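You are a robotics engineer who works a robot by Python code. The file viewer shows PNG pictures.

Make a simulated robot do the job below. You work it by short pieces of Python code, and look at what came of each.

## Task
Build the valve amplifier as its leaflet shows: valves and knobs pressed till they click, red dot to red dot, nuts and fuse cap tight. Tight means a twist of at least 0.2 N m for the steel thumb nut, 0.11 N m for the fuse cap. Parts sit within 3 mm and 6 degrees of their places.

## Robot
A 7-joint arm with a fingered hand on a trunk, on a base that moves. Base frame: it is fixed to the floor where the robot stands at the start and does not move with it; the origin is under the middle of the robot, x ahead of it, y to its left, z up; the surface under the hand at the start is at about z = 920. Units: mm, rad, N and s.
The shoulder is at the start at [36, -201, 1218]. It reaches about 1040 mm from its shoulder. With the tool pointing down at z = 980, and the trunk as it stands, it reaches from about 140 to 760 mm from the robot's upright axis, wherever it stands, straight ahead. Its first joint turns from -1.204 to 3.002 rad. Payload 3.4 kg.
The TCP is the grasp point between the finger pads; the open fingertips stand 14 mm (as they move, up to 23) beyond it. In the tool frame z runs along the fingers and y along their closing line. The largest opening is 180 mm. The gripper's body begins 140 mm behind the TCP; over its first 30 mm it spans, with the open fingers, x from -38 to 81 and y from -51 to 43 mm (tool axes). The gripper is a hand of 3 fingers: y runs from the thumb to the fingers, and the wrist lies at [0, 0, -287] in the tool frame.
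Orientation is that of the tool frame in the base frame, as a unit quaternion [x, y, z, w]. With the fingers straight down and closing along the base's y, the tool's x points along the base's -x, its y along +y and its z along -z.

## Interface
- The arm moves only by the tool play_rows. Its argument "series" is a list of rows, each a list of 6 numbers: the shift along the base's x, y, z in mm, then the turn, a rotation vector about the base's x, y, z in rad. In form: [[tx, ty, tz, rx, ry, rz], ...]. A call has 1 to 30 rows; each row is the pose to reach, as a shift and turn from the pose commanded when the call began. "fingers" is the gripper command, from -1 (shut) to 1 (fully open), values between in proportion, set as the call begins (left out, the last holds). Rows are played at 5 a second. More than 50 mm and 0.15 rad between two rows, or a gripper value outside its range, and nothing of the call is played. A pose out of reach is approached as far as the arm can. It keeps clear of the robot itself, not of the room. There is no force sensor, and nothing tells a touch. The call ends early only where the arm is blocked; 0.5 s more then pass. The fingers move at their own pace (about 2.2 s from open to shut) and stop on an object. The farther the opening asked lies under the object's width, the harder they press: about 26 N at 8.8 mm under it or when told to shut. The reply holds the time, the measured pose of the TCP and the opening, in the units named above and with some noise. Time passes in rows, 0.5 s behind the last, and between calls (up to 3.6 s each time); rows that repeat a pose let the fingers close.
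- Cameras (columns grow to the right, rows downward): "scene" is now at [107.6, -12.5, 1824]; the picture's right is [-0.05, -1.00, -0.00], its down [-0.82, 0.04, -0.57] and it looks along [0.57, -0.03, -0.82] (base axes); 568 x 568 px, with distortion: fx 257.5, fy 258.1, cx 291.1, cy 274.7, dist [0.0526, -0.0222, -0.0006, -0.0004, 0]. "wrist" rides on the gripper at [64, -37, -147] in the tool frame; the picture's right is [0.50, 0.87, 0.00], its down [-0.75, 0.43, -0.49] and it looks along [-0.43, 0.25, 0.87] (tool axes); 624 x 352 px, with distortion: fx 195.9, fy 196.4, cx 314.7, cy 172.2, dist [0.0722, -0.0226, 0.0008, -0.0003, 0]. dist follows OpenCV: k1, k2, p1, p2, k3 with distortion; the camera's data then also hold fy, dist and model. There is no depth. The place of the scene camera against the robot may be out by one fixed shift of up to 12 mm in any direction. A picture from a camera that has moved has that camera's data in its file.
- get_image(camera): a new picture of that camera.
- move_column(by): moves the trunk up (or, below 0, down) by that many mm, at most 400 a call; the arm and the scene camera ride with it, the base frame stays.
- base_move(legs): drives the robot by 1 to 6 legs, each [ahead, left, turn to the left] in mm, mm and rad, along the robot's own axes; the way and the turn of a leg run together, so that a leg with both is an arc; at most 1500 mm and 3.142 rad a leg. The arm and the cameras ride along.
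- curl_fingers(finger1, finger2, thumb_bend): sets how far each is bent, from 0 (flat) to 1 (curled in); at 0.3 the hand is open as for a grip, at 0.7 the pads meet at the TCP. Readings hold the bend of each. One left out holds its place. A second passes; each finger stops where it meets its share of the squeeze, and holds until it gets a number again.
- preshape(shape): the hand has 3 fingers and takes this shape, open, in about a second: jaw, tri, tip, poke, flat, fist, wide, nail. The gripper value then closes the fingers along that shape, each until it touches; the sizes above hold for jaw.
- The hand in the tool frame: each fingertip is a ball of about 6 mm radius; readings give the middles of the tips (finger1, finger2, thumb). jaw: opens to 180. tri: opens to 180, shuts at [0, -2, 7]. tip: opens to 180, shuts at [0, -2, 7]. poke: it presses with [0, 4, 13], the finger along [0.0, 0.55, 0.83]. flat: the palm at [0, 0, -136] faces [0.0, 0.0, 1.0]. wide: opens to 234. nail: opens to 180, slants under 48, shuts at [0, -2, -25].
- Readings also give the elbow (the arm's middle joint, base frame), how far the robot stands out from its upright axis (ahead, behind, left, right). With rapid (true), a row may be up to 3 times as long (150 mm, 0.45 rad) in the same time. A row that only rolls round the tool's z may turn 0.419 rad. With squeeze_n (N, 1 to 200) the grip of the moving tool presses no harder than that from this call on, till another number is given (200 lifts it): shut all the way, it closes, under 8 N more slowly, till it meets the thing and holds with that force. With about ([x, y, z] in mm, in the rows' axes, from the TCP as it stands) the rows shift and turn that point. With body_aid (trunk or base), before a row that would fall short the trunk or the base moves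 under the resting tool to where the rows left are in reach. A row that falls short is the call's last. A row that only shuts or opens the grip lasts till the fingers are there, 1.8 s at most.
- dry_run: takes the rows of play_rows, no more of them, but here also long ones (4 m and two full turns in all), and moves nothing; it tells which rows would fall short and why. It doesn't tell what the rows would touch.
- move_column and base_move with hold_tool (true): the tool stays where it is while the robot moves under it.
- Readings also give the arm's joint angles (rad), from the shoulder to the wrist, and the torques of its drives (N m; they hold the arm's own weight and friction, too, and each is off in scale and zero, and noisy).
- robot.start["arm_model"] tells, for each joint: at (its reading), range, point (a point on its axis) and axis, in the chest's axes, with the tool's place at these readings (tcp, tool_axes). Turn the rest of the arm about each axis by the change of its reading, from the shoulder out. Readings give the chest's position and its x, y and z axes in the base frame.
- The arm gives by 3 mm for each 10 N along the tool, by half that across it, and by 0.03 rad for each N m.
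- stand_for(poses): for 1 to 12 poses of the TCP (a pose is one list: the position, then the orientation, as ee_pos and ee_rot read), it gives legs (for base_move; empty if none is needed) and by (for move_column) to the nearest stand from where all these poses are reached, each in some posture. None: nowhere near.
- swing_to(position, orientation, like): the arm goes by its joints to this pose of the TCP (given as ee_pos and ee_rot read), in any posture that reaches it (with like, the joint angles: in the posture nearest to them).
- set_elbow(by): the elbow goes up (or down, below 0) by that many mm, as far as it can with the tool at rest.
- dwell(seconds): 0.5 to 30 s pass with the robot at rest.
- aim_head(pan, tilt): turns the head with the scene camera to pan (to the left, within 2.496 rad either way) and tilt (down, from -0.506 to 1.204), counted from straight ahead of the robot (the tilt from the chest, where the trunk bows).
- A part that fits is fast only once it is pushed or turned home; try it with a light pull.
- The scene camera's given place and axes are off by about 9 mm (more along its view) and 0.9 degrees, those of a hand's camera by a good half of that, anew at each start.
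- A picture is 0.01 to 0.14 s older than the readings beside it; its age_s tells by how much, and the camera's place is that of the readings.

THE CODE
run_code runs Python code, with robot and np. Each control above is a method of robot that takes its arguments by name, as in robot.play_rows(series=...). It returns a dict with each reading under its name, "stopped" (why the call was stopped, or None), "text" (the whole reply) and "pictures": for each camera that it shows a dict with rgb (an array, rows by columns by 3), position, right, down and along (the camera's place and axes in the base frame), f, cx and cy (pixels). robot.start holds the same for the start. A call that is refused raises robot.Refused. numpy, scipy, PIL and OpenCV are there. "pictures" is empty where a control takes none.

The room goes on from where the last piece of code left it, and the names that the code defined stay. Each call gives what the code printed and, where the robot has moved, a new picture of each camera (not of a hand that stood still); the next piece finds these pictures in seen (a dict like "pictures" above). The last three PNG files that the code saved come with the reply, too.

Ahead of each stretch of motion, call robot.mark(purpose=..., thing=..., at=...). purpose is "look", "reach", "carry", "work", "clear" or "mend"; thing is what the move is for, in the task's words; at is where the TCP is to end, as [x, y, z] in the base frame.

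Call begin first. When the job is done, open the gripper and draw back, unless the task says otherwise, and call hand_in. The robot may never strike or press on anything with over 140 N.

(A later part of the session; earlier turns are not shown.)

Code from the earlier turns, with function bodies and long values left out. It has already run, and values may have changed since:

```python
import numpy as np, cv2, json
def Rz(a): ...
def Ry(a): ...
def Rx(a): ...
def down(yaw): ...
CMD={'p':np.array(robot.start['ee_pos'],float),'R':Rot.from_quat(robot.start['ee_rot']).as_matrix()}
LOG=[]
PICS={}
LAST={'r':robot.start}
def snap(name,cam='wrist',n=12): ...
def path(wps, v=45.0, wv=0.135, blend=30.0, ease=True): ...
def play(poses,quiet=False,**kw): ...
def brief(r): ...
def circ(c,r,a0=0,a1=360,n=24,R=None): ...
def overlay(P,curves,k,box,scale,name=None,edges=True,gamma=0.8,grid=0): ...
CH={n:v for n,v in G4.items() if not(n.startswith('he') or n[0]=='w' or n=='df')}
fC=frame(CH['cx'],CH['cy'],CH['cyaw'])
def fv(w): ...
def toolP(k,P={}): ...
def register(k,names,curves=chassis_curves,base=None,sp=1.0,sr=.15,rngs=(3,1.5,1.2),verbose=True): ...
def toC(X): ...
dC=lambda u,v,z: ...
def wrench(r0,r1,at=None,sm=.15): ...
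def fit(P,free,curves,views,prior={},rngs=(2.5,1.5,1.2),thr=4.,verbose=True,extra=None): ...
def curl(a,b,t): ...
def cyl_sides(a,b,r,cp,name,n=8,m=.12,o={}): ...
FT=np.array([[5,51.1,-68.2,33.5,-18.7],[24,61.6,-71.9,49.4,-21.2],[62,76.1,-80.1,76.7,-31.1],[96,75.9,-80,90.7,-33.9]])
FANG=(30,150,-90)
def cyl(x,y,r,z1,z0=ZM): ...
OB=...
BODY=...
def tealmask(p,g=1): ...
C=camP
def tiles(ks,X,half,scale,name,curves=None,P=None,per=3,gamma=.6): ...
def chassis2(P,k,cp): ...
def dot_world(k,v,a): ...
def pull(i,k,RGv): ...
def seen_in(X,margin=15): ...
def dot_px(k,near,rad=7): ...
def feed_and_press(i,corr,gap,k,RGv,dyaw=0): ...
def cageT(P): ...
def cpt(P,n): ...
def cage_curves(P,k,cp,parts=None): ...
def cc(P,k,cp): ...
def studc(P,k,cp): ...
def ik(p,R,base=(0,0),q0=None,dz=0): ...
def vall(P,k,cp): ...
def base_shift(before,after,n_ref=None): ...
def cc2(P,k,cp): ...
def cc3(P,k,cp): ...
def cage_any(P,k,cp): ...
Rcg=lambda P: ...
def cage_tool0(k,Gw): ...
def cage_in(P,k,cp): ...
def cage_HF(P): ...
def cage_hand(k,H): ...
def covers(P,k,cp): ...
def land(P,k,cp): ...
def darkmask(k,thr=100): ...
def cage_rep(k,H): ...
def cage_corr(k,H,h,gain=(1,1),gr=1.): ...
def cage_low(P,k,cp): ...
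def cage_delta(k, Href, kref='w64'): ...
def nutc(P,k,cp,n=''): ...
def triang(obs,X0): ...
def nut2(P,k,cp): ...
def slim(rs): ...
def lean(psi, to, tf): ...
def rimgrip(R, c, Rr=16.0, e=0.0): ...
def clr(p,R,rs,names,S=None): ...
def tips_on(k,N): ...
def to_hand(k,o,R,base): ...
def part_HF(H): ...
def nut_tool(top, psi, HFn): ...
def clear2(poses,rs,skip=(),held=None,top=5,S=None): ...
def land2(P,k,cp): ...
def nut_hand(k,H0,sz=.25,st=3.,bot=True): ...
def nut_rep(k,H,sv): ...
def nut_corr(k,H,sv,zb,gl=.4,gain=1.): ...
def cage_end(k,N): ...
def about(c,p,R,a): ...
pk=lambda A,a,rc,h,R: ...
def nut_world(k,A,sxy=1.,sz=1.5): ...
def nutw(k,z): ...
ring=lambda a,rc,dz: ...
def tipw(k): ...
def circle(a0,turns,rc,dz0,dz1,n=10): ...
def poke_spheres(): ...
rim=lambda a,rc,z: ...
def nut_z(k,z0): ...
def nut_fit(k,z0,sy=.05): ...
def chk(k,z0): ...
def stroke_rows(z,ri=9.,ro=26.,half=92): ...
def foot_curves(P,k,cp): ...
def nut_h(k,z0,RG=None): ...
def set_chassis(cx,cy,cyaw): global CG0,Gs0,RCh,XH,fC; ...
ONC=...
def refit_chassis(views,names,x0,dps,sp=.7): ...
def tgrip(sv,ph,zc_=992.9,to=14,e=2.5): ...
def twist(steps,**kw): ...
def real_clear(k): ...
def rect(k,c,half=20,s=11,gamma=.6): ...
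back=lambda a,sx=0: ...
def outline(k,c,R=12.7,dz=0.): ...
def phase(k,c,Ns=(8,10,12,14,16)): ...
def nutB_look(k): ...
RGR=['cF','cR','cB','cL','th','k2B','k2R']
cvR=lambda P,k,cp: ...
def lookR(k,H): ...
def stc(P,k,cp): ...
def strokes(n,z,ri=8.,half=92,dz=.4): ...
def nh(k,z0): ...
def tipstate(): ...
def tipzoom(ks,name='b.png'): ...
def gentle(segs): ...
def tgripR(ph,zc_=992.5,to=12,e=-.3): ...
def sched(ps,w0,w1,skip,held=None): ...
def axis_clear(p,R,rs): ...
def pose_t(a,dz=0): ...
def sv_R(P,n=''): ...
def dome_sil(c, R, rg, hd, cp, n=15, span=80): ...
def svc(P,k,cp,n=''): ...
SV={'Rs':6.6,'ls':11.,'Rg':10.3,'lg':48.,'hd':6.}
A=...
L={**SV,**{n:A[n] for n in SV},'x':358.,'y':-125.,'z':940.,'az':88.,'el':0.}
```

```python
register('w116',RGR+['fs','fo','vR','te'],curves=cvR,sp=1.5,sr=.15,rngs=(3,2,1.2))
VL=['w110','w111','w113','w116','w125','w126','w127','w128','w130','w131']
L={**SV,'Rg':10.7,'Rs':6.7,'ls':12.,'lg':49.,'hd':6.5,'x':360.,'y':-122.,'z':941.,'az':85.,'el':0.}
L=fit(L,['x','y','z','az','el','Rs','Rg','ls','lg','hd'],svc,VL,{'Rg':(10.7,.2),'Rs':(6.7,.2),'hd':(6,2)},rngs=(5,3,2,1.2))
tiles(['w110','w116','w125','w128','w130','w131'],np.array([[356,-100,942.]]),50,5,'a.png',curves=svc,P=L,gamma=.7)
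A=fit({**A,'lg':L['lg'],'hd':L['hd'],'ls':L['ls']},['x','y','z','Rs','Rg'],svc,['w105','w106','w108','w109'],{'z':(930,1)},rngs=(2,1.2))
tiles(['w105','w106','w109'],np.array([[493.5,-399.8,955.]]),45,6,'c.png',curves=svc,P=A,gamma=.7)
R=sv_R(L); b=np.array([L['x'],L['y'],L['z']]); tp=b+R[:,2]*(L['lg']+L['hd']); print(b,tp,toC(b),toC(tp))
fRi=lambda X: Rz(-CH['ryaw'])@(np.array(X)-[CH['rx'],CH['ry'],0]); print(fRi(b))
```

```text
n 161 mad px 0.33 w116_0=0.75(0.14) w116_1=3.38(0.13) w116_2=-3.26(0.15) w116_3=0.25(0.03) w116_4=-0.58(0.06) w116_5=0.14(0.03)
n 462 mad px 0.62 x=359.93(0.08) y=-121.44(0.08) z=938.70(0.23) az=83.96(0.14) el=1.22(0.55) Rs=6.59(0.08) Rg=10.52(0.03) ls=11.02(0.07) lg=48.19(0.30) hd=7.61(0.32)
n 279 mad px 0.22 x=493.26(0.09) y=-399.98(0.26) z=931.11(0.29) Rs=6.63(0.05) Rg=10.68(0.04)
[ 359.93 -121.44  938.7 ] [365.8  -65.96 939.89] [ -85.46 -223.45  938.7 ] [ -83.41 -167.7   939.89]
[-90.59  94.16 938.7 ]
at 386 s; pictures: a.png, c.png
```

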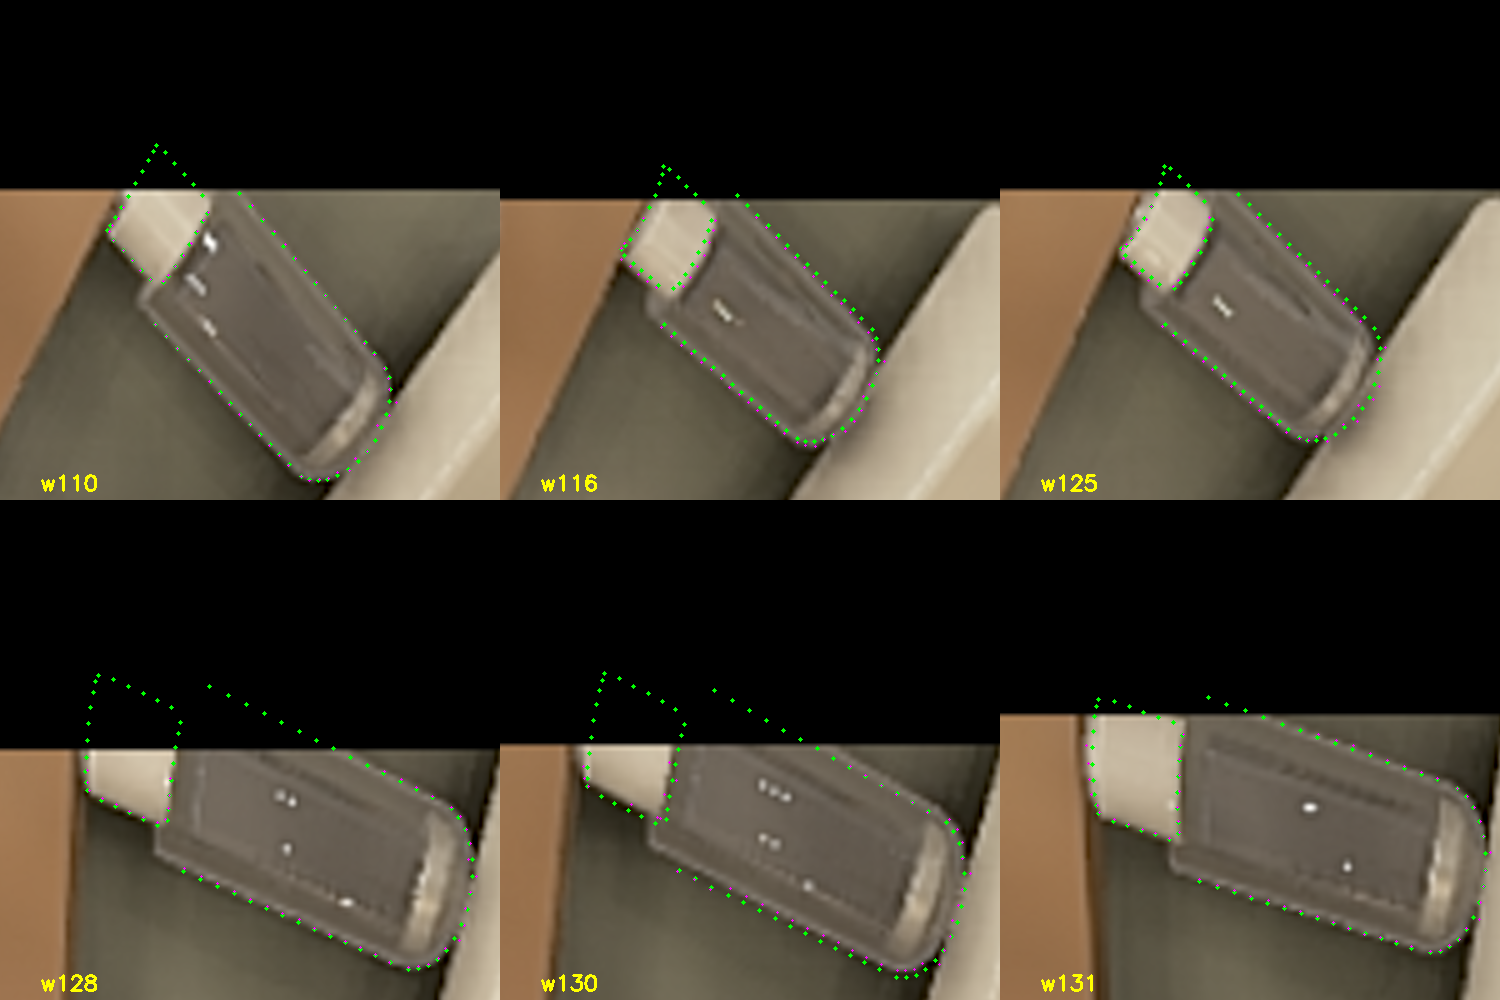

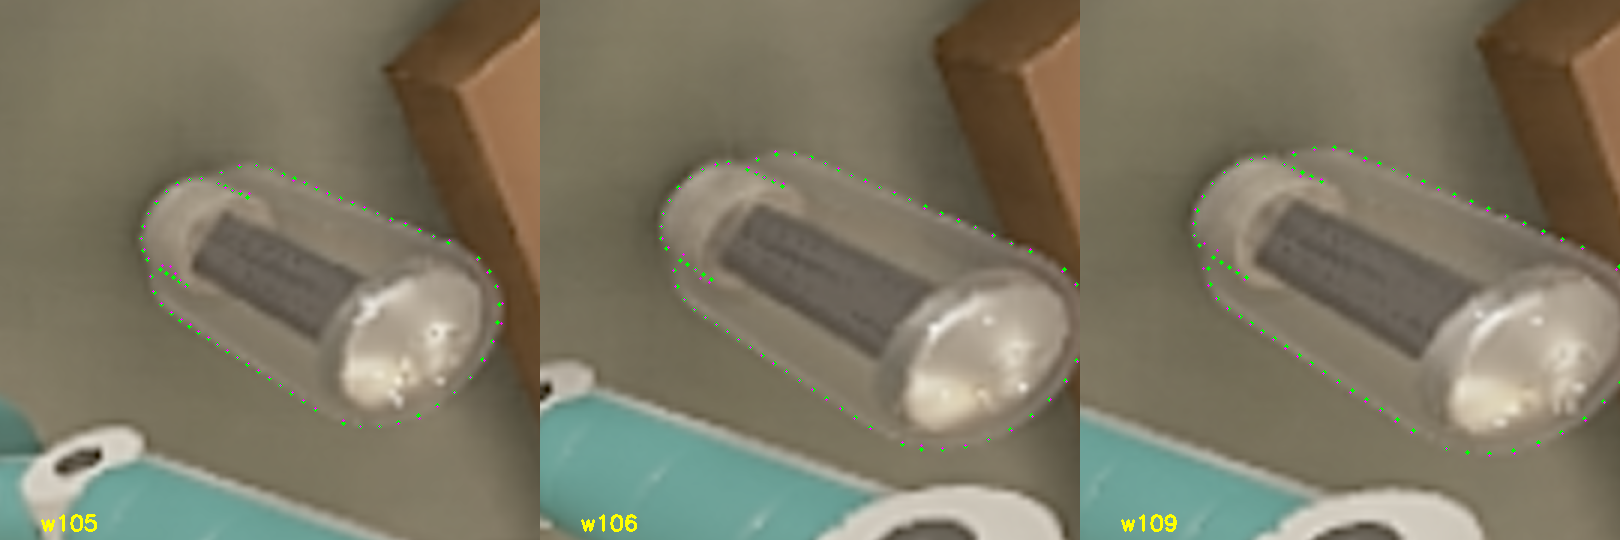

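```python
print(FT); print(FANG); print(BODY)
seenb={}
for l in LOG:
    for i in range(3):
        seenb.setdefault((l['shape'],round(l['bend'][i],2)),[]).append((np.hypot(*l['fingertips'][i][:2]),l['fingertips'][i][2]))
for k in sorted(seenb): print(k,len(seenb[k]),np.mean(seenb[k],0))
print(robot.start['text'][:3000])
```

```text
[[  5.   51.1 -68.2  33.5 -18.7]
 [ 24.   61.6 -71.9  49.4 -21.2]
 [ 62.   76.1 -80.1  76.7 -31.1]
 [ 96.   75.9 -80.   90.7 -33.9]]
(30, 150, -90)
[[   0.      0.   -180.     44.  ]
 [   0.      0.   -200.     44.  ]
 [   0.      0.   -240.     44.  ]
 [   0.      0.   -287.     44.  ]
 [  30.      0.   -152.     14.  ]
 [  25.98   15.   -152.     14.  ]
 [  15.     25.98 -152.     14.  ]
 [   0.     30.   -152.     14.  ]
 [ -15.     25.98 -152.     14.  ]
 [ -25.98   15.   -152.     14.  ]
 [ -30.      0.   -152.     14.  ]
 [ -25.98  -15.   -152.     14.  ]
 [ -15.    -25.98 -152.     14.  ]
 [  -0.    -30.   -152.     14.  ]
 [  15.    -25.98 -152.     14.  ]
 [  25.98  -15.   -152.     14.  ]
 [  64.    -37.   -160.     22.  ]]
('fingers', 0.42) 5 [69.6   6.88]
('fingers', 0.62) 9 [24.31  7.23]
('fingers', 0.63) 1 [23.33  7.6 ]
('jaw', 0.3) 15 [96.06  7.2 ]
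('jaw', 0.44) 1 [64.   6.1]
('jaw', 0.45) 6 [62.2   7.02]
('jaw', 0.47) 10 [61.02  7.46]
('jaw', 0.49) 3 [54.35  6.9 ]
('jaw', 0.51) 6 [48.29  6.6 ]
('jaw', 0.53) 1 [41.9  7.2]
('jaw', 0.54) 2 [41.4   6.35]
('jaw', 0.55) 5 [39.42  6.94]
('jaw', 0.56) 2 [38.76  7.4 ]
('jaw', 0.58) 16 [32.23  7.06]
('jaw', 0.59) 14 [32.21  7.02]
('jaw', 0.61) 12 [26.56  7.26]
('jaw', 0.62) 31 [24.45  6.21]
('jaw', 0.63) 40 [22.33  6.82]
('jaw', 0.64) 53 [18.32  6.14]
('jaw', 0.65) 84 [17.09  6.32]
('jaw', 0.66) 88 [15.17  6.44]
('jaw', 0.67) 30 [14.    6.14]
('jaw', 0.69) 5 [7.33 6.74]
('jaw', 0.7) 14 [6.21 6.91]
('jaw', 0.71) 16 [4.15 6.45]
('jaw', 0.72) 2 [7.5  5.25]
('poke', 0.7) 36 [1.79 7.63]
('poke', 0.74) 72 [ 15.67 -46.17]
t: 0.0
ee_pos: [459.7, -195.6, 1217.7]
ee_rot: [0.0, 1.0, 0.001, -0.001]
width: 180.2
shape: jaw
bend: [0.3, 0.3, 0.3]
fingertips: [[82.9, 47.7, 6.9], [-83.4, 48.6, 7.2], [0.0, -96.6, 7.5]]
joint angles: [2.077, 0.827, -1.433, 1.632, -1.21, 2.011, 2.478]
joint torques: [19.03, -4.81, 9.05, -2.11, 0.71, -0.15, -0.03]
elbow: [287.7, -462.2, 1348.7]
trunk travel left (down, up): [-325.0, 217.0]
robot x, y, heading: [0.3, -0.7, -0.002]
stands out: [568.0, 256.0, 238.0, 546.0]
chest position: [18.9, -5.4, 1218.6]
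chest axes: [[0.9985, 0.0002, -0.0552], [0.0, 1.0, 0.0044], [0.0552, -0.0044, 0.9985]]
head pan, tilt: [-0.052, 0.963]
at 386 s; pictures: none, as the robot has not moved
```

```python
SV={n:L[n] for n in ['Rs','ls','Rg','lg','hd']}; SV.update(Rs=6.6,Rg=10.55)
OB['nutR']=cyl(*fC([-.5,-147.3,0])[:2],13,998.5); ONC['nutR']=(-.5,-147.3,13,998.5)
for n in('studL','studR'): OB.pop(n,None); ONC.pop(n,None)
axL=sv_R(L)[:,2]; bL_=np.array([L['x'],L['y'],L['z']]); cP=bL_+27.5*axL; RP=down(L['az']-90)
pP=cP-RP@[0,7.8,7]; print(cP,pP)
robot.mark(purpose='clear',thing='thumb nut',at=list(map(float,pP+[0,0,70])))
ps=[pose_t(-21,.3),pose_t(-16,1),pose_t(-11,4)]
keep=dict(CMD); CMD['p'],CMD['R']=ps[-1]
ps+=path([(ps[-1][0]+dC(0,-6,22),pose_t(-8)[1]),(pP+dC(20,-6,82),RP),(pP+[0,-1,68],RP)],v=28,wv=.1,blend=12)
CMD['p'],CMD['R']=ps[1]
m=clear2(ps[2:],22,skip=('mat','nutR','cagefeet'),top=4); CMD.update(keep); assert m>0
r=play(ps,fingers=fv(32),squeeze_n=10)
robot.mark(purpose='reach',thing='small valve',at=list(map(float,pP)))
r=curl(.63,.63,0.)
snap('w132'); PICS['w132']['mask']=tealmask(PICS['w132'],2); snap('s132',cam='scene')
```

```text
[362.83 -94.1  939.28] [ 362.01 -101.85  946.28]
clear [('chassis', (2.9, 0)), ('cage', (3.5, 0)), ('cap', (23.1, 0)), ('shaft2', (33.6, 0))]
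t 387.9 stop None tcp [ 362.87 -102.77 1015.64] dp [0.86 0.08 1.35] drot [-0.09 -0.41 -0.17] w 31.2 bend [0.63, 0.63, 0.63]
   tips [[18.7, 10.0, 8.6], [-19.3, 11.0, 7.3], [0.3, -21.7, 6.5]] q [2.309, 1.129, -2.142, 2.168, -1.314, 1.475, 2.625] tau [13.57, -8.92, 9.03, -2.04, 0.91, -0.16, -0.03] roll [0.349, -5.585]
t 389.2 stop None tcp [ 362.85 -102.69 1015.65] dp [0.85 0.16 1.37] drot [-0.06 -0.33 -0.16] w 60.7 bend [0.63, 0.63, 0.39]
   tips [[18.7, 10.0, 8.6], [-19.3, 11.0, 7.3], [-0.2, -61.9, 12.3]] q [2.309, 1.129, -2.142, 2.166, -1.312, 1.475, 2.623] tau [14.16, -8.16, 9.15, -2.02, 0.76, -0.16, -0.05] roll None
at 389 s; pictures: scene, wrist
```

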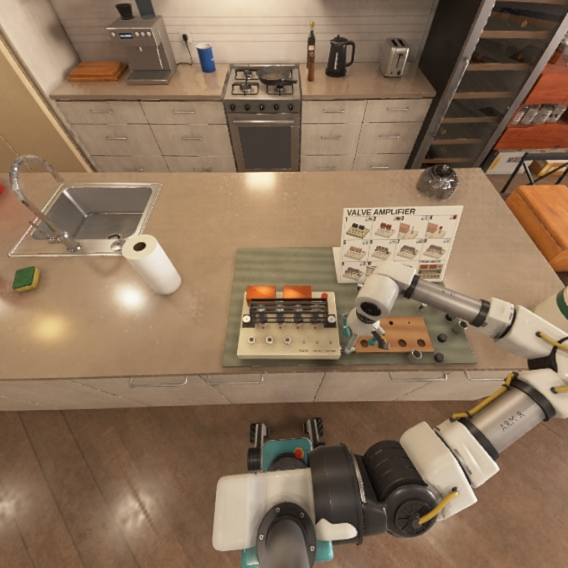

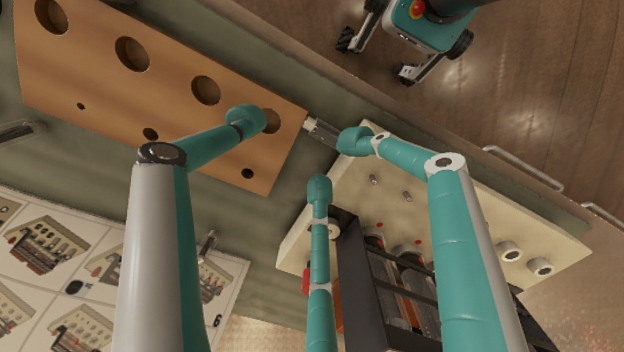

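```python
r=robot.dwell(seconds=.5); LAST['r']=r; brief(r)
snap('w133'); PICS['w133']['mask']=tealmask(PICS['w133'],2)
```

```text
t 389.7 stop None tcp [ 362.86 -102.7  1015.65] dp [0.86 0.16 1.37] drot [-0.06 -0.33 -0.17] w 79.0 bend [0.63, 0.63, 0.35]
   tips [[18.7, 10.0, 8.6], [-19.3, 11.0, 7.3], [0.3, -80.5, 8.0]] q [2.309, 1.129, -2.142, 2.166, -1.312, 1.475, 2.623] tau [13.92, -8.0, 8.8, -1.94, 0.81, -0.08, -0.08] roll None
at 390 s; pictures: scene, wrist
```

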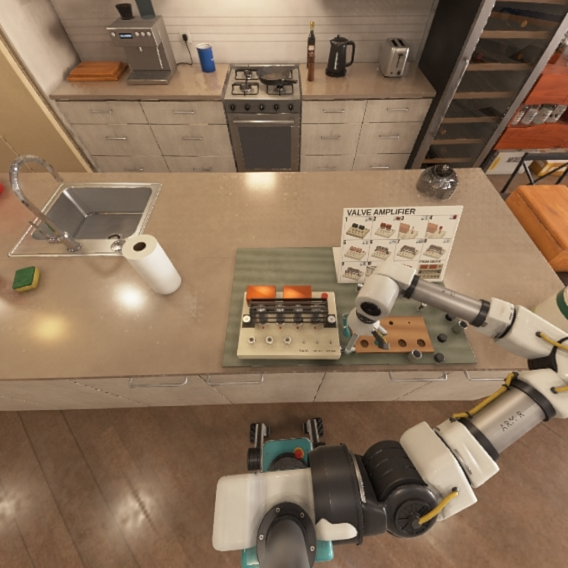

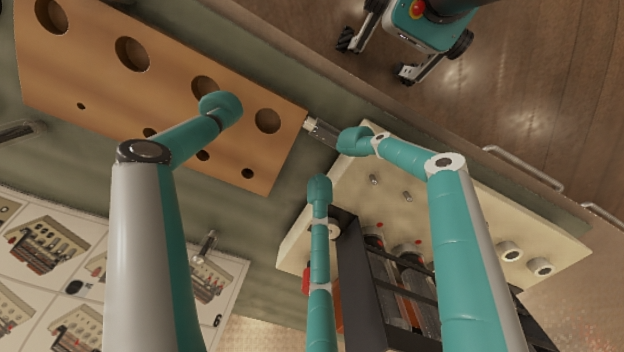

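```python
RG2=['cF','cR','cB','th','d1','d2','d3','d4','k2B']
cvG=lambda P,k,cp:{**land2(P,k,cp),**{n:v for n,v in chassis2(P,k,cp).items() if n[0] in 'hHr'}}
register('w133',RG2,curves=cvG,sp=1.5,sr=.15,rngs=(3,2,1.2))
overlay(CH,cvG,'w133',(0,0,624,352),2.4,'a.png')
L2=fit({**L,**SV},['x','y','z','az'],svc,['w133','w131','w130','w110'],{'z':(939.8,.5)},rngs=(2,1.2))
L3=fit({**L2},['x','y','az'],svc,['w133'],rngs=(2,1.2))
tiles(['w133'],np.array([[362,-94,940.]]),32,12,'b.png',curves=svc,P=L3,gamma=.7,per=1)
print(toolP('w133')[0]-CMD['p'])
```

```text
n 99 mad px 0.37 w133_0=1.22(0.27) w133_1=-0.29(0.19) w133_2=-0.92(0.41) w133_3=0.11(0.06) w133_4=0.10(0.09) w133_5=0.11(0.06)
n 209 mad px 0.52 x=359.88(0.06) y=-121.51(0.04) z=939.51(0.18) az=84.10(0.12)
n 49 mad px 0.25 x=359.86(0.13) y=-123.55(0.09) az=83.86(0.37)
[ 2.07 -0.13  0.45]
at 390 s; pictures: a.png, b.png
```

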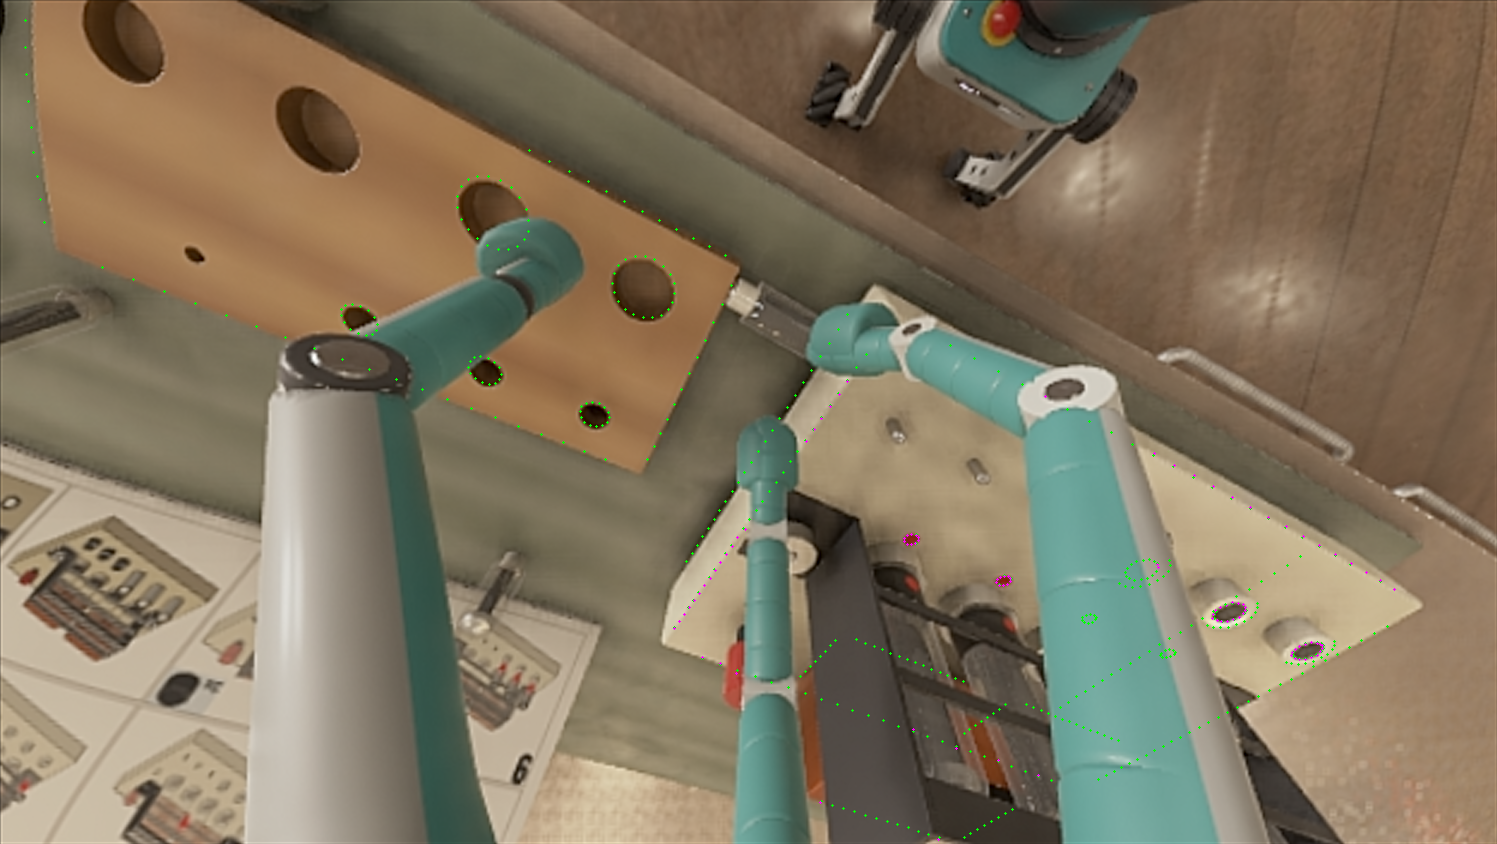

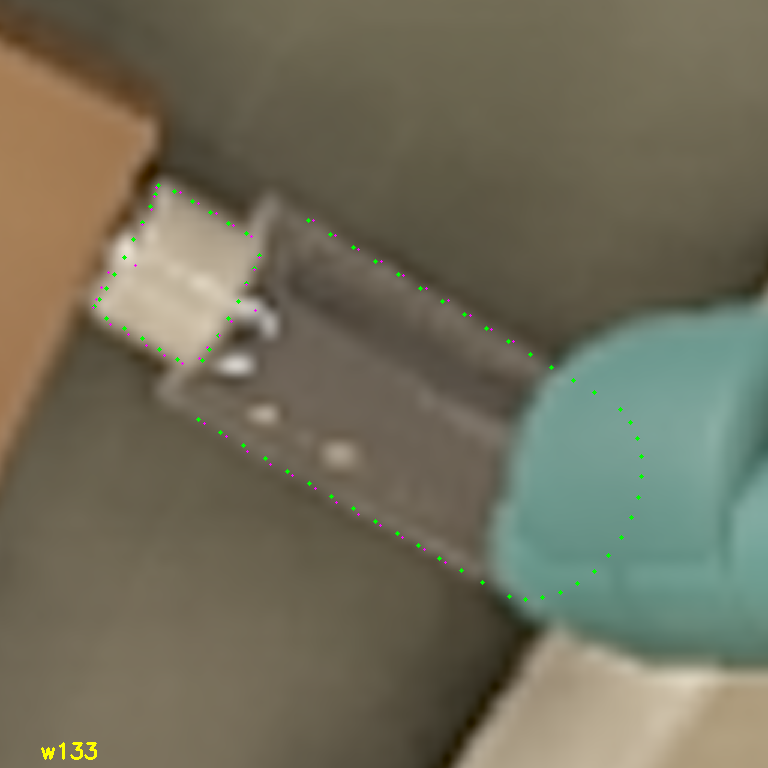

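```python
L={**L,**SV,'x':359.87,'y':-122.6,'z':939.8,'az':84.,'el':0.5}
axL=sv_R(L)[:,2]; bL_=np.array([L['x'],L['y'],L['z']]); cP=bL_+26.5*axL; RP=down(L['az']-90); pP=cP-RP@[0,7.8,7]
keep=dict(CMD); clear2([(pP,RP)],[22,22,96],skip=('mat','lying'),top=4); CMD.update(keep)
E=np.array([1.5,.3,.5])
ps=path([(pP-E+[0,-.5,25],RP)],v=6)
r=play(ps)
snap('w134'); PICS['w134']['mask']=tealmask(PICS['w134'],2)
```

```text
clear [('rack', (-11.6, 0)), ('chassis', (4.1, 0)), ('cagefeet', (15.0, 0)), ('nutR', (25.8, 0))]
t 392.1 stop None tcp [ 360.38 -104.    971.34] dp [ 0.05  0.8  -0.2 ] drot [-0.22 -0.21 -0.04] w 135.9 bend [0.63, 0.63, 0.01]
   tips [[18.7, 10.0, 8.6], [-19.3, 11.0, 7.3], [-0.5, -136.8, -14.5]] q [2.229, 1.131, -2.185, 2.19, -1.407, 1.391, 2.648] tau [13.93, -8.2, 9.25, -1.17, 0.75, -0.23, -0.03] roll [0.349, -5.585]
at 392 s; pictures: scene, wrist
```

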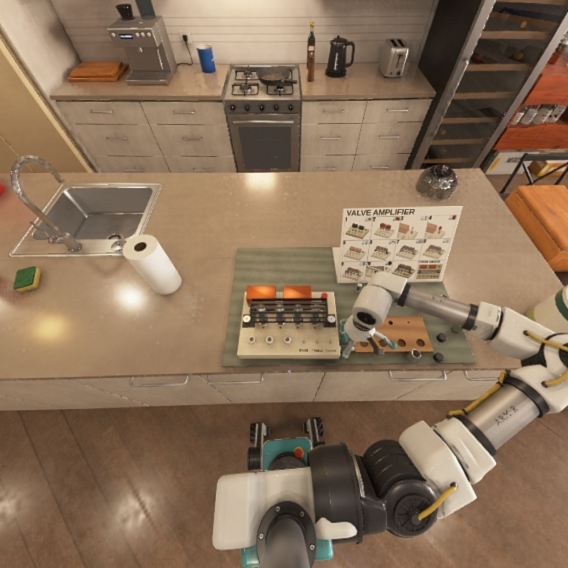

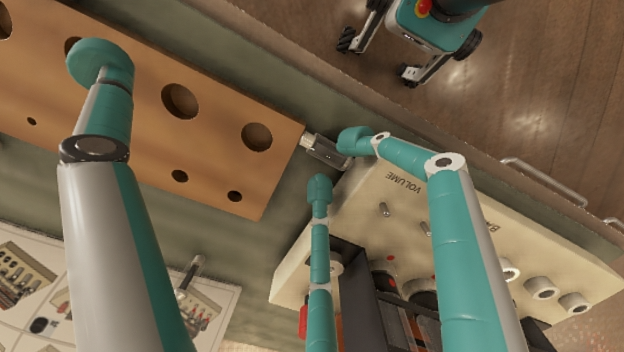

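```python
RG3=['cF','cR','cB','th','d3','d4','h1','h2','H1','H2','rF','rL','rB']
register('w134',RG3,curves=cvG,sp=1.5,sr=.15,rngs=(3,2,1.2))
L3=fit({**L},['x','y','az'],svc,['w134'],rngs=(2,1.2))
Pt,Rt=toolP('w134'); print('true-cmd',Pt-CMD['p'])
axL=sv_R(L3)[:,2]; bL_=np.array([L3['x'],L3['y'],L3['z']]); cP=bL_+27.5*axL; RP=down(L3['az']-90); pP=cP-RP@[-.3,7.8,7.3]; print(cP,toC(cP))
E=Pt-CMD['p']
keep=dict(CMD); clear2([(pP,RP)],[22,22,96],skip=('mat','lying','rack'),top=2); CMD.update(keep)
rfree=LAST['r']
ps=path([(pP-E+[0,0,-.3],RP)],v=7)
r=play(ps+[ps[-1]]); print(wrench(rfree,r)[0])
snap('w135'); PICS['w135']['mask']=tealmask(PICS['w135'],2)
register('w135',RG3,curves=cvG,sp=1.5,sr=.15,rngs=(3,2,1.2))
L4=fit({**L3},['x','y','az'],svc,['w135'],rngs=(2,1.2))
def tips_valve(k,P):
    Pt,Rt=toolP(k); X=Pt+np.array(PICS[k]['read']['fingertips'])@Rt.T; R=sv_R(P); d=(X-[P['x'],P['y'],P['z']])@R
    print('tips in valve frame (x,y,axial)',d.round(1).tolist(),'r',np.hypot(d[:,0],d[:,1]),'z',X[:,2])
tips_valve('w135',L4)
tiles(['w135'],cP[None],36,10,'b.png',curves=svc,P=L4,gamma=.7,per=1)
```

```text
n 200 mad px 0.30 w134_0=-0.34(0.05) w134_1=0.81(0.06) w134_2=0.49(0.10) w134_3=0.05(0.02) w134_4=-0.03(0.06) w134_5=-0.38(0.02)
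n 58 mad px 0.31 x=358.45(0.12) y=-123.17(0.08) az=83.14(0.30)
true-cmd [-0.29  1.62  0.29]
[361.74 -95.87 940.04] [ -85.42 -197.81  940.04]
clear [('chassis', (3.9, 0)), ('cagefeet', (15.9, 0))]
t 393.4 stop None tcp [ 361.88 -104.82  948.21] dp [1.08 0.37 1.46] drot [-0.07 -0.12 -0.2 ] w 136.3 bend [0.63, 0.63, 0.02]
   tips [[18.7, 10.0, 8.6], [-19.3, 11.0, 7.3], [-0.1, -138.2, -15.1]] q [2.143, 1.143, -2.15, 2.192, -1.459, 1.377, 2.672] tau [13.78, -6.42, 8.72, -0.55, 0.68, -0.23, -0.02] roll [0.349, -5.585]
[ 0.36  0.09  1.59 -0.04  0.05  0.01]
n 189 mad px 0.36 w135_0=-1.44(0.05) w135_1=0.98(0.05) w135_2=0.03(0.09) w135_3=-0.02(0.02) w135_4=0.07(0.06) w135_5=-0.15(0.02)
n 60 mad px 0.33 x=358.63(0.12) y=-123.10(0.07) az=83.57(0.24)
tips in valve frame (x,y,axial) [[0.5, 18.9, 29.6], [-0.9, -19.1, 30.1], [-24.8, 2.2, -118.6]] r [18.92 19.11 24.86] z [939.6  940.95 963.53]
at 393 s; pictures: scene, wrist, b.png
```

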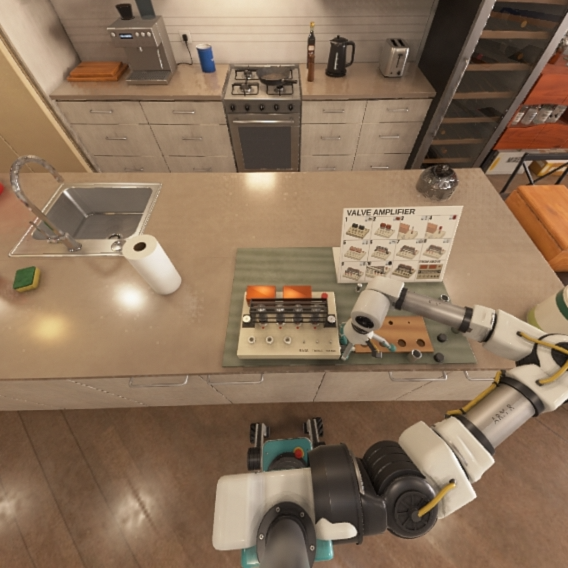

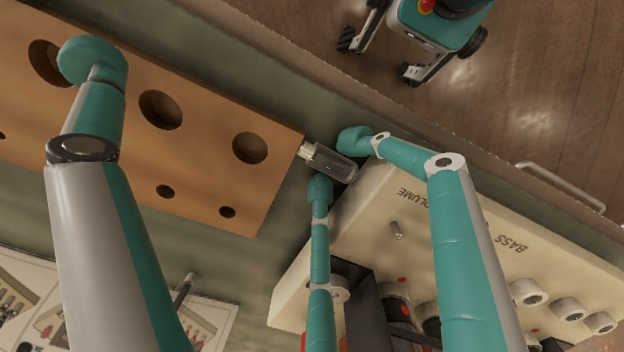

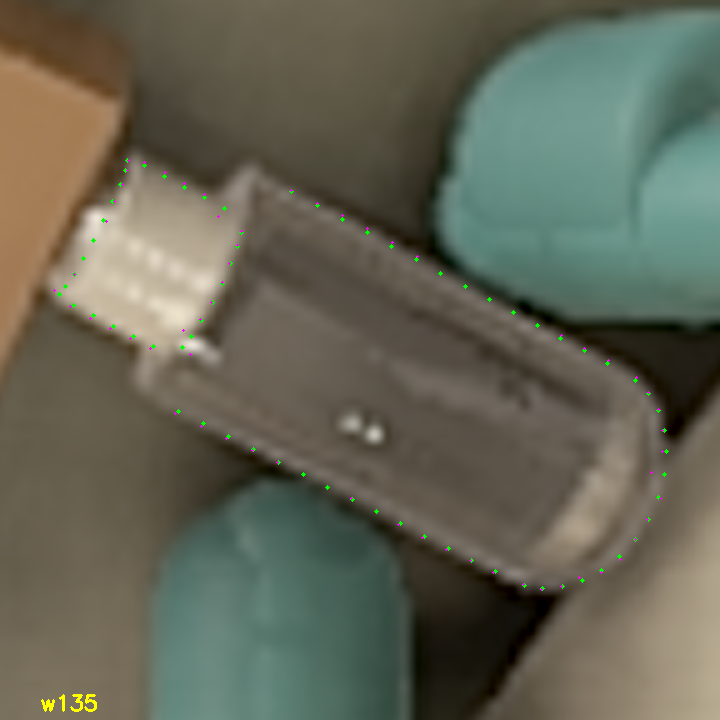

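```python
r=play([(CMD['p']+[0,.5,-1.3],CMD['R'])],squeeze_n=10,quiet=True); rfree=r
r=robot.curl_fingers(finger1=.69,finger2=.69); LAST['r']=r; LOG.append({k:v for k,v in r.items() if k!='pictures'}); brief(r); print(wrench(rfree,r)[0])
snap('w136'); PICS['w136']['mask']=tealmask(PICS['w136'],2)
register('w136',RG3,curves=cvG,sp=1.5,sr=.15,rngs=(3,2,1.2))
L5=fit({**L4},['x','y','az'],svc,['w136'],rngs=(3,2,1.2))
tips_valve('w136',L5)
tiles(['w136'],cP[None],36,10,'b.png',curves=svc,P=L5,gamma=.7,per=1)
```

```text
t 394.8 stop None tcp [ 360.64 -102.51  946.67] dp [-0.16  2.18  1.22] drot [ 0.   -0.06 -0.25] w 133.0 bend [0.65, 0.65, 0.02]
   tips [[14.4, 8.3, 9.5], [-15.0, 8.3, 9.0], [-0.1, -138.2, -15.1]] q [2.14, 1.14, -2.149, 2.192, -1.461, 1.374, 2.676] tau [14.28, -6.38, 8.67, -1.14, 0.57, 0.3, -0.09] roll None
[ 0.48  1.77 -0.08 -0.02 -0.02 -0.06]
n 190 mad px 0.30 w136_0=-0.28(0.05) w136_1=0.08(0.05) w136_2=0.14(0.08) w136_3=-0.05(0.02) w136_4=0.01(0.06) w136_5=-0.23(0.02)
n 50 mad px 0.31 x=358.73(0.12) y=-123.76(0.08) az=83.89(0.27)
tips in valve frame (x,y,axial) [[2.8, 14.9, 30.0], [2.2, -14.5, 29.3], [-23.2, 3.6, -116.6]] r [15.12 14.7  23.48] z [937.28 937.81 961.99]
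at 395 s; pictures: scene, wrist, b.png
```

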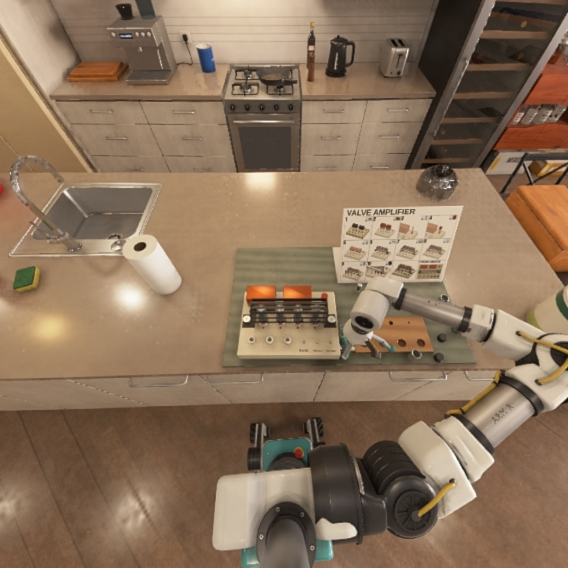

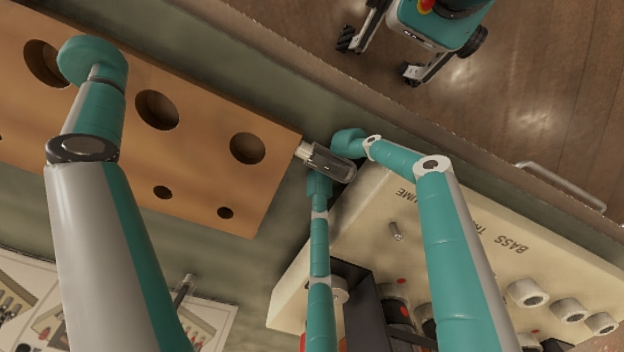

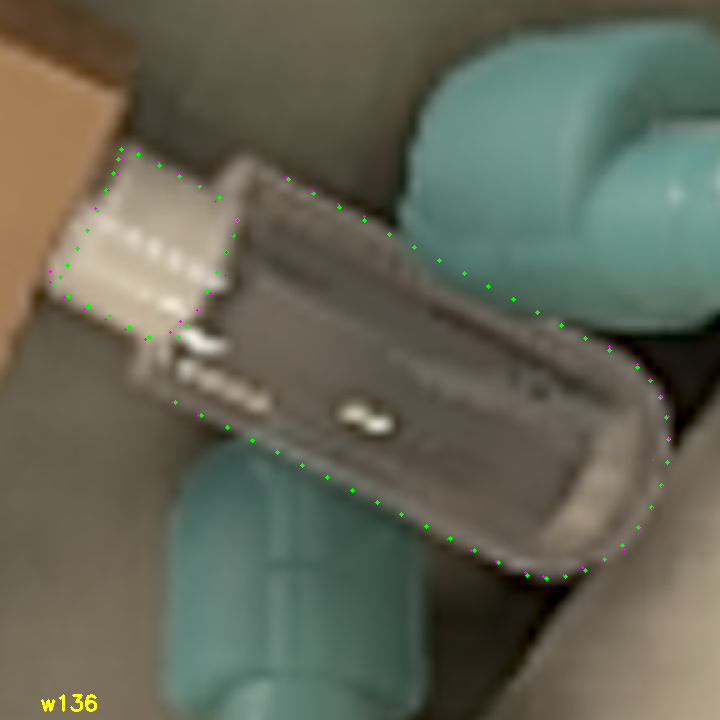

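```python
robot.mark(purpose='carry',thing='small valve',at=[float(CMD['p'][0]),float(CMD['p'][1]),1001.])
p0=CMD['p'].copy()
ps=[(p0+[0,dy,dz],RP) for dy,dz in((.3,3),(.5,8),(.5,15),(.3,23),(0,31),(0,39),(0,47),(0,53),(0,56))]
r=play(ps)
snap('w137'); PICS['w137']['mask']=tealmask(PICS['w137'],2)
register('w137',RG3,curves=cvG,sp=1.5,sr=.15,rngs=(3,2,1.2))
dP=toolP('w137')[0]-toolP('w136')[0]
L6={**L5,'x':L5['x']+dP[0],'y':L5['y']+dP[1],'z':L5['z']+dP[2]}
tiles(['w137'],(cP+dP)[None],36,10,'b.png',curves=svc,P=L6,gamma=.7,per=1)
```

```text
t 397.0 stop None tcp [ 361.94 -104.91 1000.8 ] dp [ 1.15 -0.22 -0.65] drot [-0.03 -0.01 -0.28] w 132.4 bend [0.65, 0.65, 0.02]
   tips [[14.6, 7.0, 9.1], [-14.2, 6.3, 8.7], [-0.1, -138.2, -15.1]] q [2.215, 1.154, -2.075, 2.173, -1.36, 1.485, 2.648] tau [13.78, -8.25, 9.26, -1.7, 0.83, -0.23, 0.0] roll [0.349, -5.585]
n 212 mad px 0.34 w137_0=-0.31(0.07) w137_1=0.04(0.08) w137_2=0.61(0.11) w137_3=-0.08(0.02) w137_4=0.12(0.06) w137_5=-0.23(0.02)
at 397 s; pictures: scene, wrist, b.png
```

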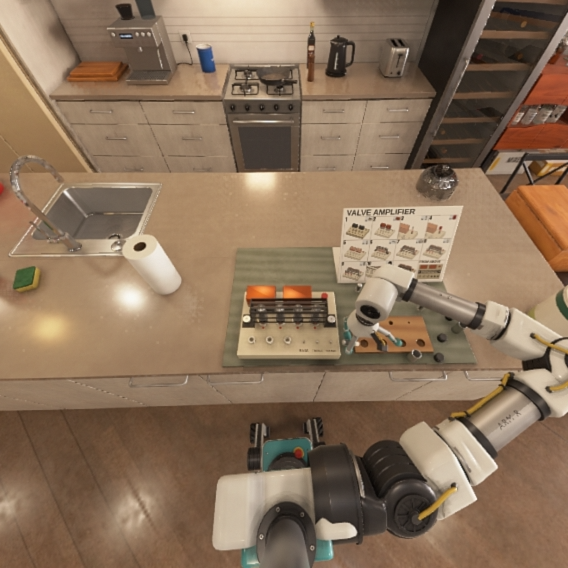

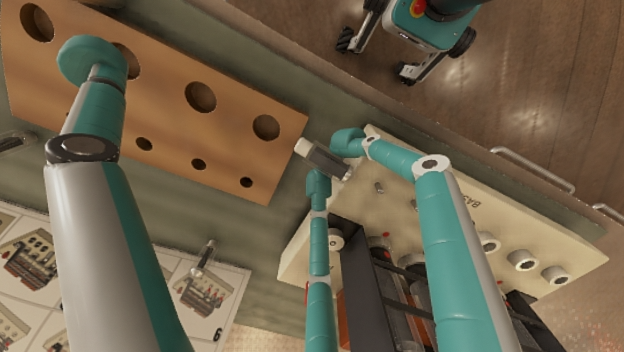

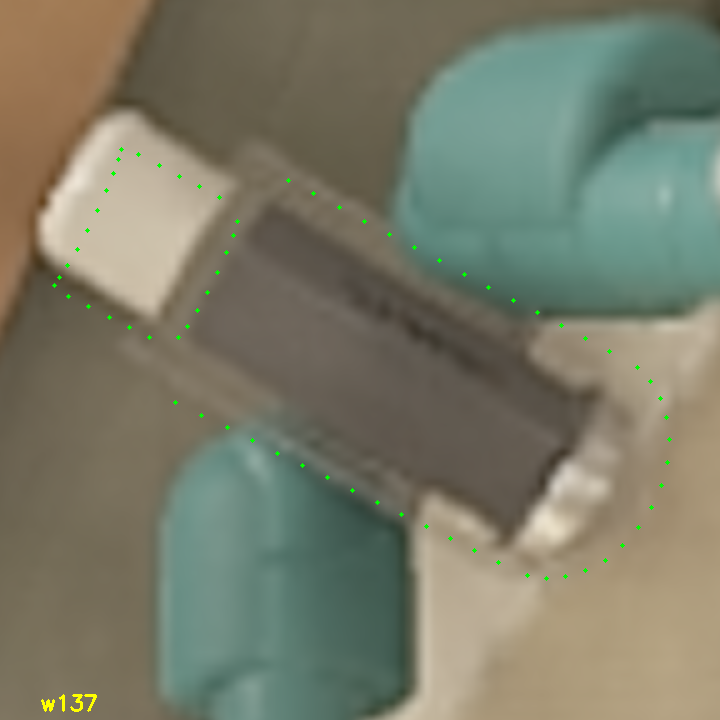

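```python
def pinch_pt(k):
    Pt,Rt=toolP(k); X=Pt+np.array(PICS[k]['read']['fingertips'])@Rt.T; return (X[0]+X[1])/2
def pv_pose(P):
    R=Rz(P['az'])@Ry(90-P['el']); b=P['c']-R@[P['off'],P['lat'],P['s']]; return {**P,'x':b[0],'y':b[1],'z':b[2]}
pvc=lambda P,k,cp: svc(pv_pose(P),k,cp)
def pv_fit(k,P,els,verbose=True):
    best=None
    for el in els:
        Q=fit({**P,'c':pinch_pt(k),'el':el},['el','az','s','lat','off'],pvc,[k],{'s':(P['s'],1.),'off':(P['off'],.7),'lat':(0,1.),'az':(P['az'],2)},rngs=(3,2,1.2),verbose=False)
        allr=np.concatenate(list(fit.R.values())); sc=(abs(allr)<.5).sum()
        if verbose: print(el,'->',[round(Q[n],1) for n in ['el','az','s','lat','off']],sc,len(allr))
        if best is None or sc>best[0]: best=(sc,Q)
    Q=fit(best[1],['el','az','s','lat','off'],pvc,[k],{'s':(P['s'],1.),'off':(P['off'],.7),'lat':(0,1.),'az':(P['az'],2)},rngs=(1.5,1.2))
    tiles([k],Q['c'][None],36,10,'b.png',curves=pvc,P=Q,gamma=.7,per=1); return Q
PV=pv_fit('w137',{**SV,'az':83.9,'s':29.6,'off':2.5,'lat':0.},(-30,-20,-10,0,10))
Q=pv_pose(PV); R=sv_R(Q); b=np.array([Q['x'],Q['y'],Q['z']]); print(toC(b),toC(b+R[:,2]*55.8),toC(PV['c']))
```

```text
-30 -> [-27.6, 80.1, 29.0, 0.3, 2.5] 19 31
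-20 -> [-24.3, 82.2, 29.2, -0.1, 2.4] 17 35
-10 -> [-12.4, 82.9, 30.5, -0.5, 1.0] 24 44
0 -> [3.9, 85.9, 30.3, -1.9, 2.4] 27 52
10 -> [3.8, 80.7, 30.5, 0.1, 2.9] 36 52
n 52 mad px 0.32 el=3.71(1.04) az=80.65(0.48) s=30.55(0.22) lat=0.13(0.22) off=2.90(0.50)
[ -87.49 -230.72  993.42] [ -82.23 -175.29  997.03] [ -84.72 -200.18  992.5 ]
at 397 s; pictures: b.png
```

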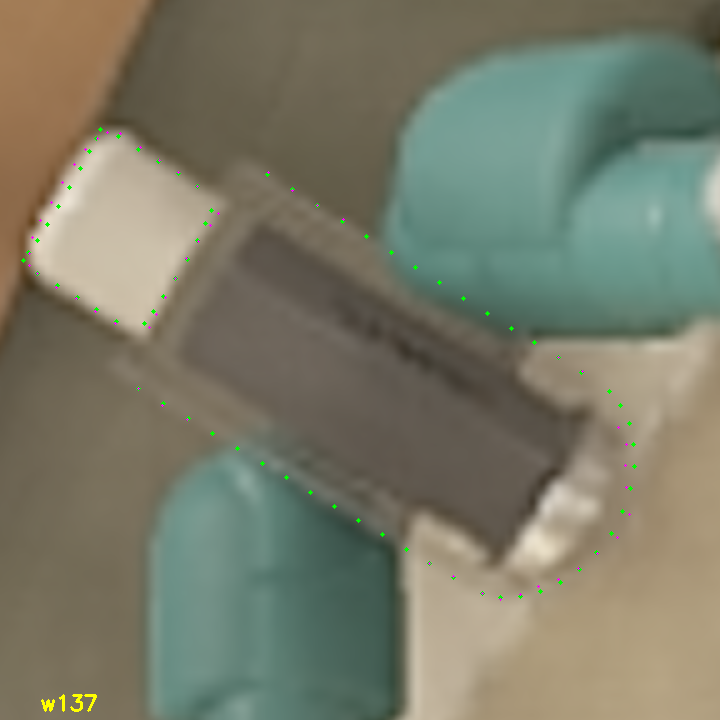

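```python
c0=toC(PV['c']); p0=CMD['p'].copy(); rfree=LAST['r']
def at_dh(d,h): return (p0+dC(0,(-170-d)-c0[1],980+h-c0[2])+[0,0,-.8],RP)
s_=16.; o_=7.65
arc=[at_dh(s_*np.cos(t)+o_*np.sin(t),o_*np.cos(t)-s_*np.sin(t)) for t in np.radians([0,10,20,30,38,46,53,58])]
ps=[at_dh(25,12.5),at_dh(18,12),at_dh(16,10)]+arc
keep=dict(CMD); Etrue=toolP('w137')[0]-CMD['p']; CMD['p']=CMD['p']+Etrue
clear2([(p+Etrue,R) for p,R in ps],[16,16,96],skip=('mat','lying','rack'),top=3); CMD.update(keep)
robot.mark(purpose='work',thing='small valve',at=list(map(float,ps[-1][0])))
r=play(ps+[ps[-1]]); print(wrench(rfree,r)[0])
snap('w138'); PICS['w138']['mask']=tealmask(PICS['w138'],2)
register('w138',RG3,curves=cvG,sp=1.5,sr=.15,rngs=(3,2,1.2)); print(toC(pinch_pt('w138')))
PV2=pv_fit('w138',PV,(35,45,55,65))
```

```text
clear [('chassis', (0.8, 10)), ('cagefeet', (20.7, 10)), ('nutR', (30.4, 10))]
t 399.6 stop None tcp [361.31 -88.64 980.2 ] dp [-0.53  0.88  1.57] drot [-0.04 -0.02 -0.2 ] w 131.5 bend [0.65, 0.65, 0.02]
   tips [[14.7, 5.9, 9.2], [-14.2, 6.3, 8.7], [-0.1, -138.2, -15.1]] q [2.183, 1.101, -2.107, 2.187, -1.388, 1.415, 2.702] tau [14.35, -7.21, 9.04, -1.48, 0.84, -0.29, -0.02] roll [0.349, -5.585]
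[ 0.05 -0.06  0.13 -0.04  0.02 -0.02]
n 202 mad px 0.33 w138_0=-0.05(0.05) w138_1=0.23(0.07) w138_2=0.02(0.09) w138_3=-0.05(0.02) w138_4=0.02(0.06) w138_5=-0.30(0.02)
[ -86.29 -184.32  971.26]
35 -> [50.5, 79.1, 29.4, 0.4, 2.9] 40 47
45 -> [60.2, 84.9, 30.1, 0.3, 3.2] 44 52
55 -> [60.2, 85.0, 30.0, 0.3, 3.3] 45 51
65 -> [60.2, 85.0, 30.0, 0.3, 3.3] 45 51
n 51 mad px 0.22 el=60.22(0.55) az=85.04(0.74) s=30.03(0.47) lat=0.27(0.31) off=3.33(0.49)
at 400 s; pictures: scene, wrist, b.png
```

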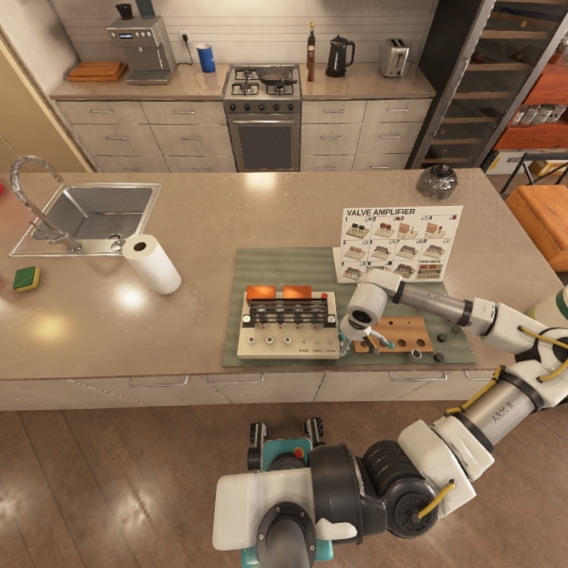

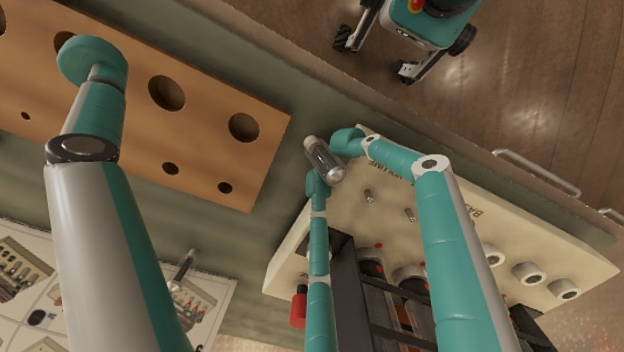

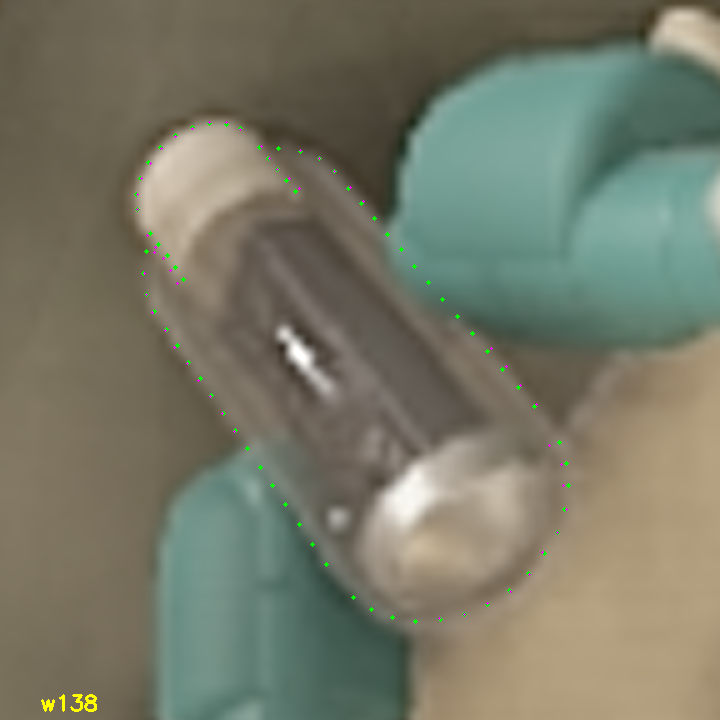

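```python
r=robot.curl_fingers(thumb_bend=.62); LAST['r']=r; LOG.append({k:v for k,v in r.items() if k!='pictures'}); brief(r)
toR=lambda X: Rz(-CH['ryaw'])@(np.array(X)-[CH['rx'],CH['ry'],0]); dR_=lambda a,b,c: Rz(CH['ryaw'])@np.array([a,b,c])
cR0=toR(pinch_pt('w138')); p0=CMD['p'].copy(); print(cR0)
def at_w(w,z): return (p0+dR_(0,CH['rvL']+w-cR0[1],z-cR0[2]),RP)
ps=[at_w(37,968),at_w(30,964.5),at_w(24,963.3),at_w(20,965),at_w(16.5,966.8),at_w(13,968),at_w(10.3,968.3)]
robot.mark(purpose='work',thing='small valve',at=list(map(float,ps[-1][0])))
r=play(ps+[ps[-1]]); print(wrench(rfree,r)[0])
snap('w139'); PICS['w139']['mask']=tealmask(PICS['w139'],2)
register('w139',RG3,curves=cvG,sp=1.5,sr=.15,rngs=(3,2,1.2)); print(toR(pinch_pt('w139')))
PV3=pv_fit('w139',PV2,(70,80,89))
```

```text
t 400.8 stop None tcp [361.43 -88.43 980.21] dp [-0.41  1.08  1.58] drot [-0.04 -0.03 -0.18] w 93.7 bend [0.65, 0.65, 0.21]
   tips [[14.7, 5.9, 9.2], [-14.2, 6.3, 8.7], [0.0, -100.6, 6.6]] q [2.183, 1.1, -2.107, 2.187, -1.388, 1.415, 2.702] tau [14.54, -6.78, 9.09, -1.19, 0.83, -0.2, -0.05] roll None
[-90.66 133.3  971.26]
t 402.6 stop None tcp [ 361.14 -120.27  974.91] dp [ 0.93  2.31 -0.76] drot [ 0.09 -0.14 -0.24] w 90.9 bend [0.66, 0.66, 0.25]
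   tips [[14.2, 6.1, 8.8], [-13.7, 6.9, 8.9], [0.6, -99.7, 6.8]] q [2.189, 1.204, -2.114, 2.182, -1.417, 1.459, 2.613] tau [13.97, -7.17, 9.6, -1.3, 0.73, 0.04, -0.07] roll [0.349, -5.585]
[ 0.39  1.06 -0.95 -0.01  0.05 -0.07]
n 192 mad px 0.33 w139_0=-1.40(0.07) w139_1=-0.61(0.06) w139_2=0.99(0.12) w139_3=-0.15(0.02) w139_4=0.12(0.05) w139_5=-0.29(0.02)
[-90.54 101.2  967.04]
70 -> [78.2, 85.7, 28.6, 0.3, 2.5] 20 36
80 -> [86.5, 85.8, 30.0, 1.9, 3.5] 25 36
89 -> [87.5, 85.3, 29.7, 1.3, 3.8] 29 43
n 44 mad px 0.59 el=87.39(0.32) az=85.43(1.95) s=29.64(0.73) lat=1.38(0.34) off=3.82(0.22)
at 403 s; pictures: scene, wrist, b.png
```

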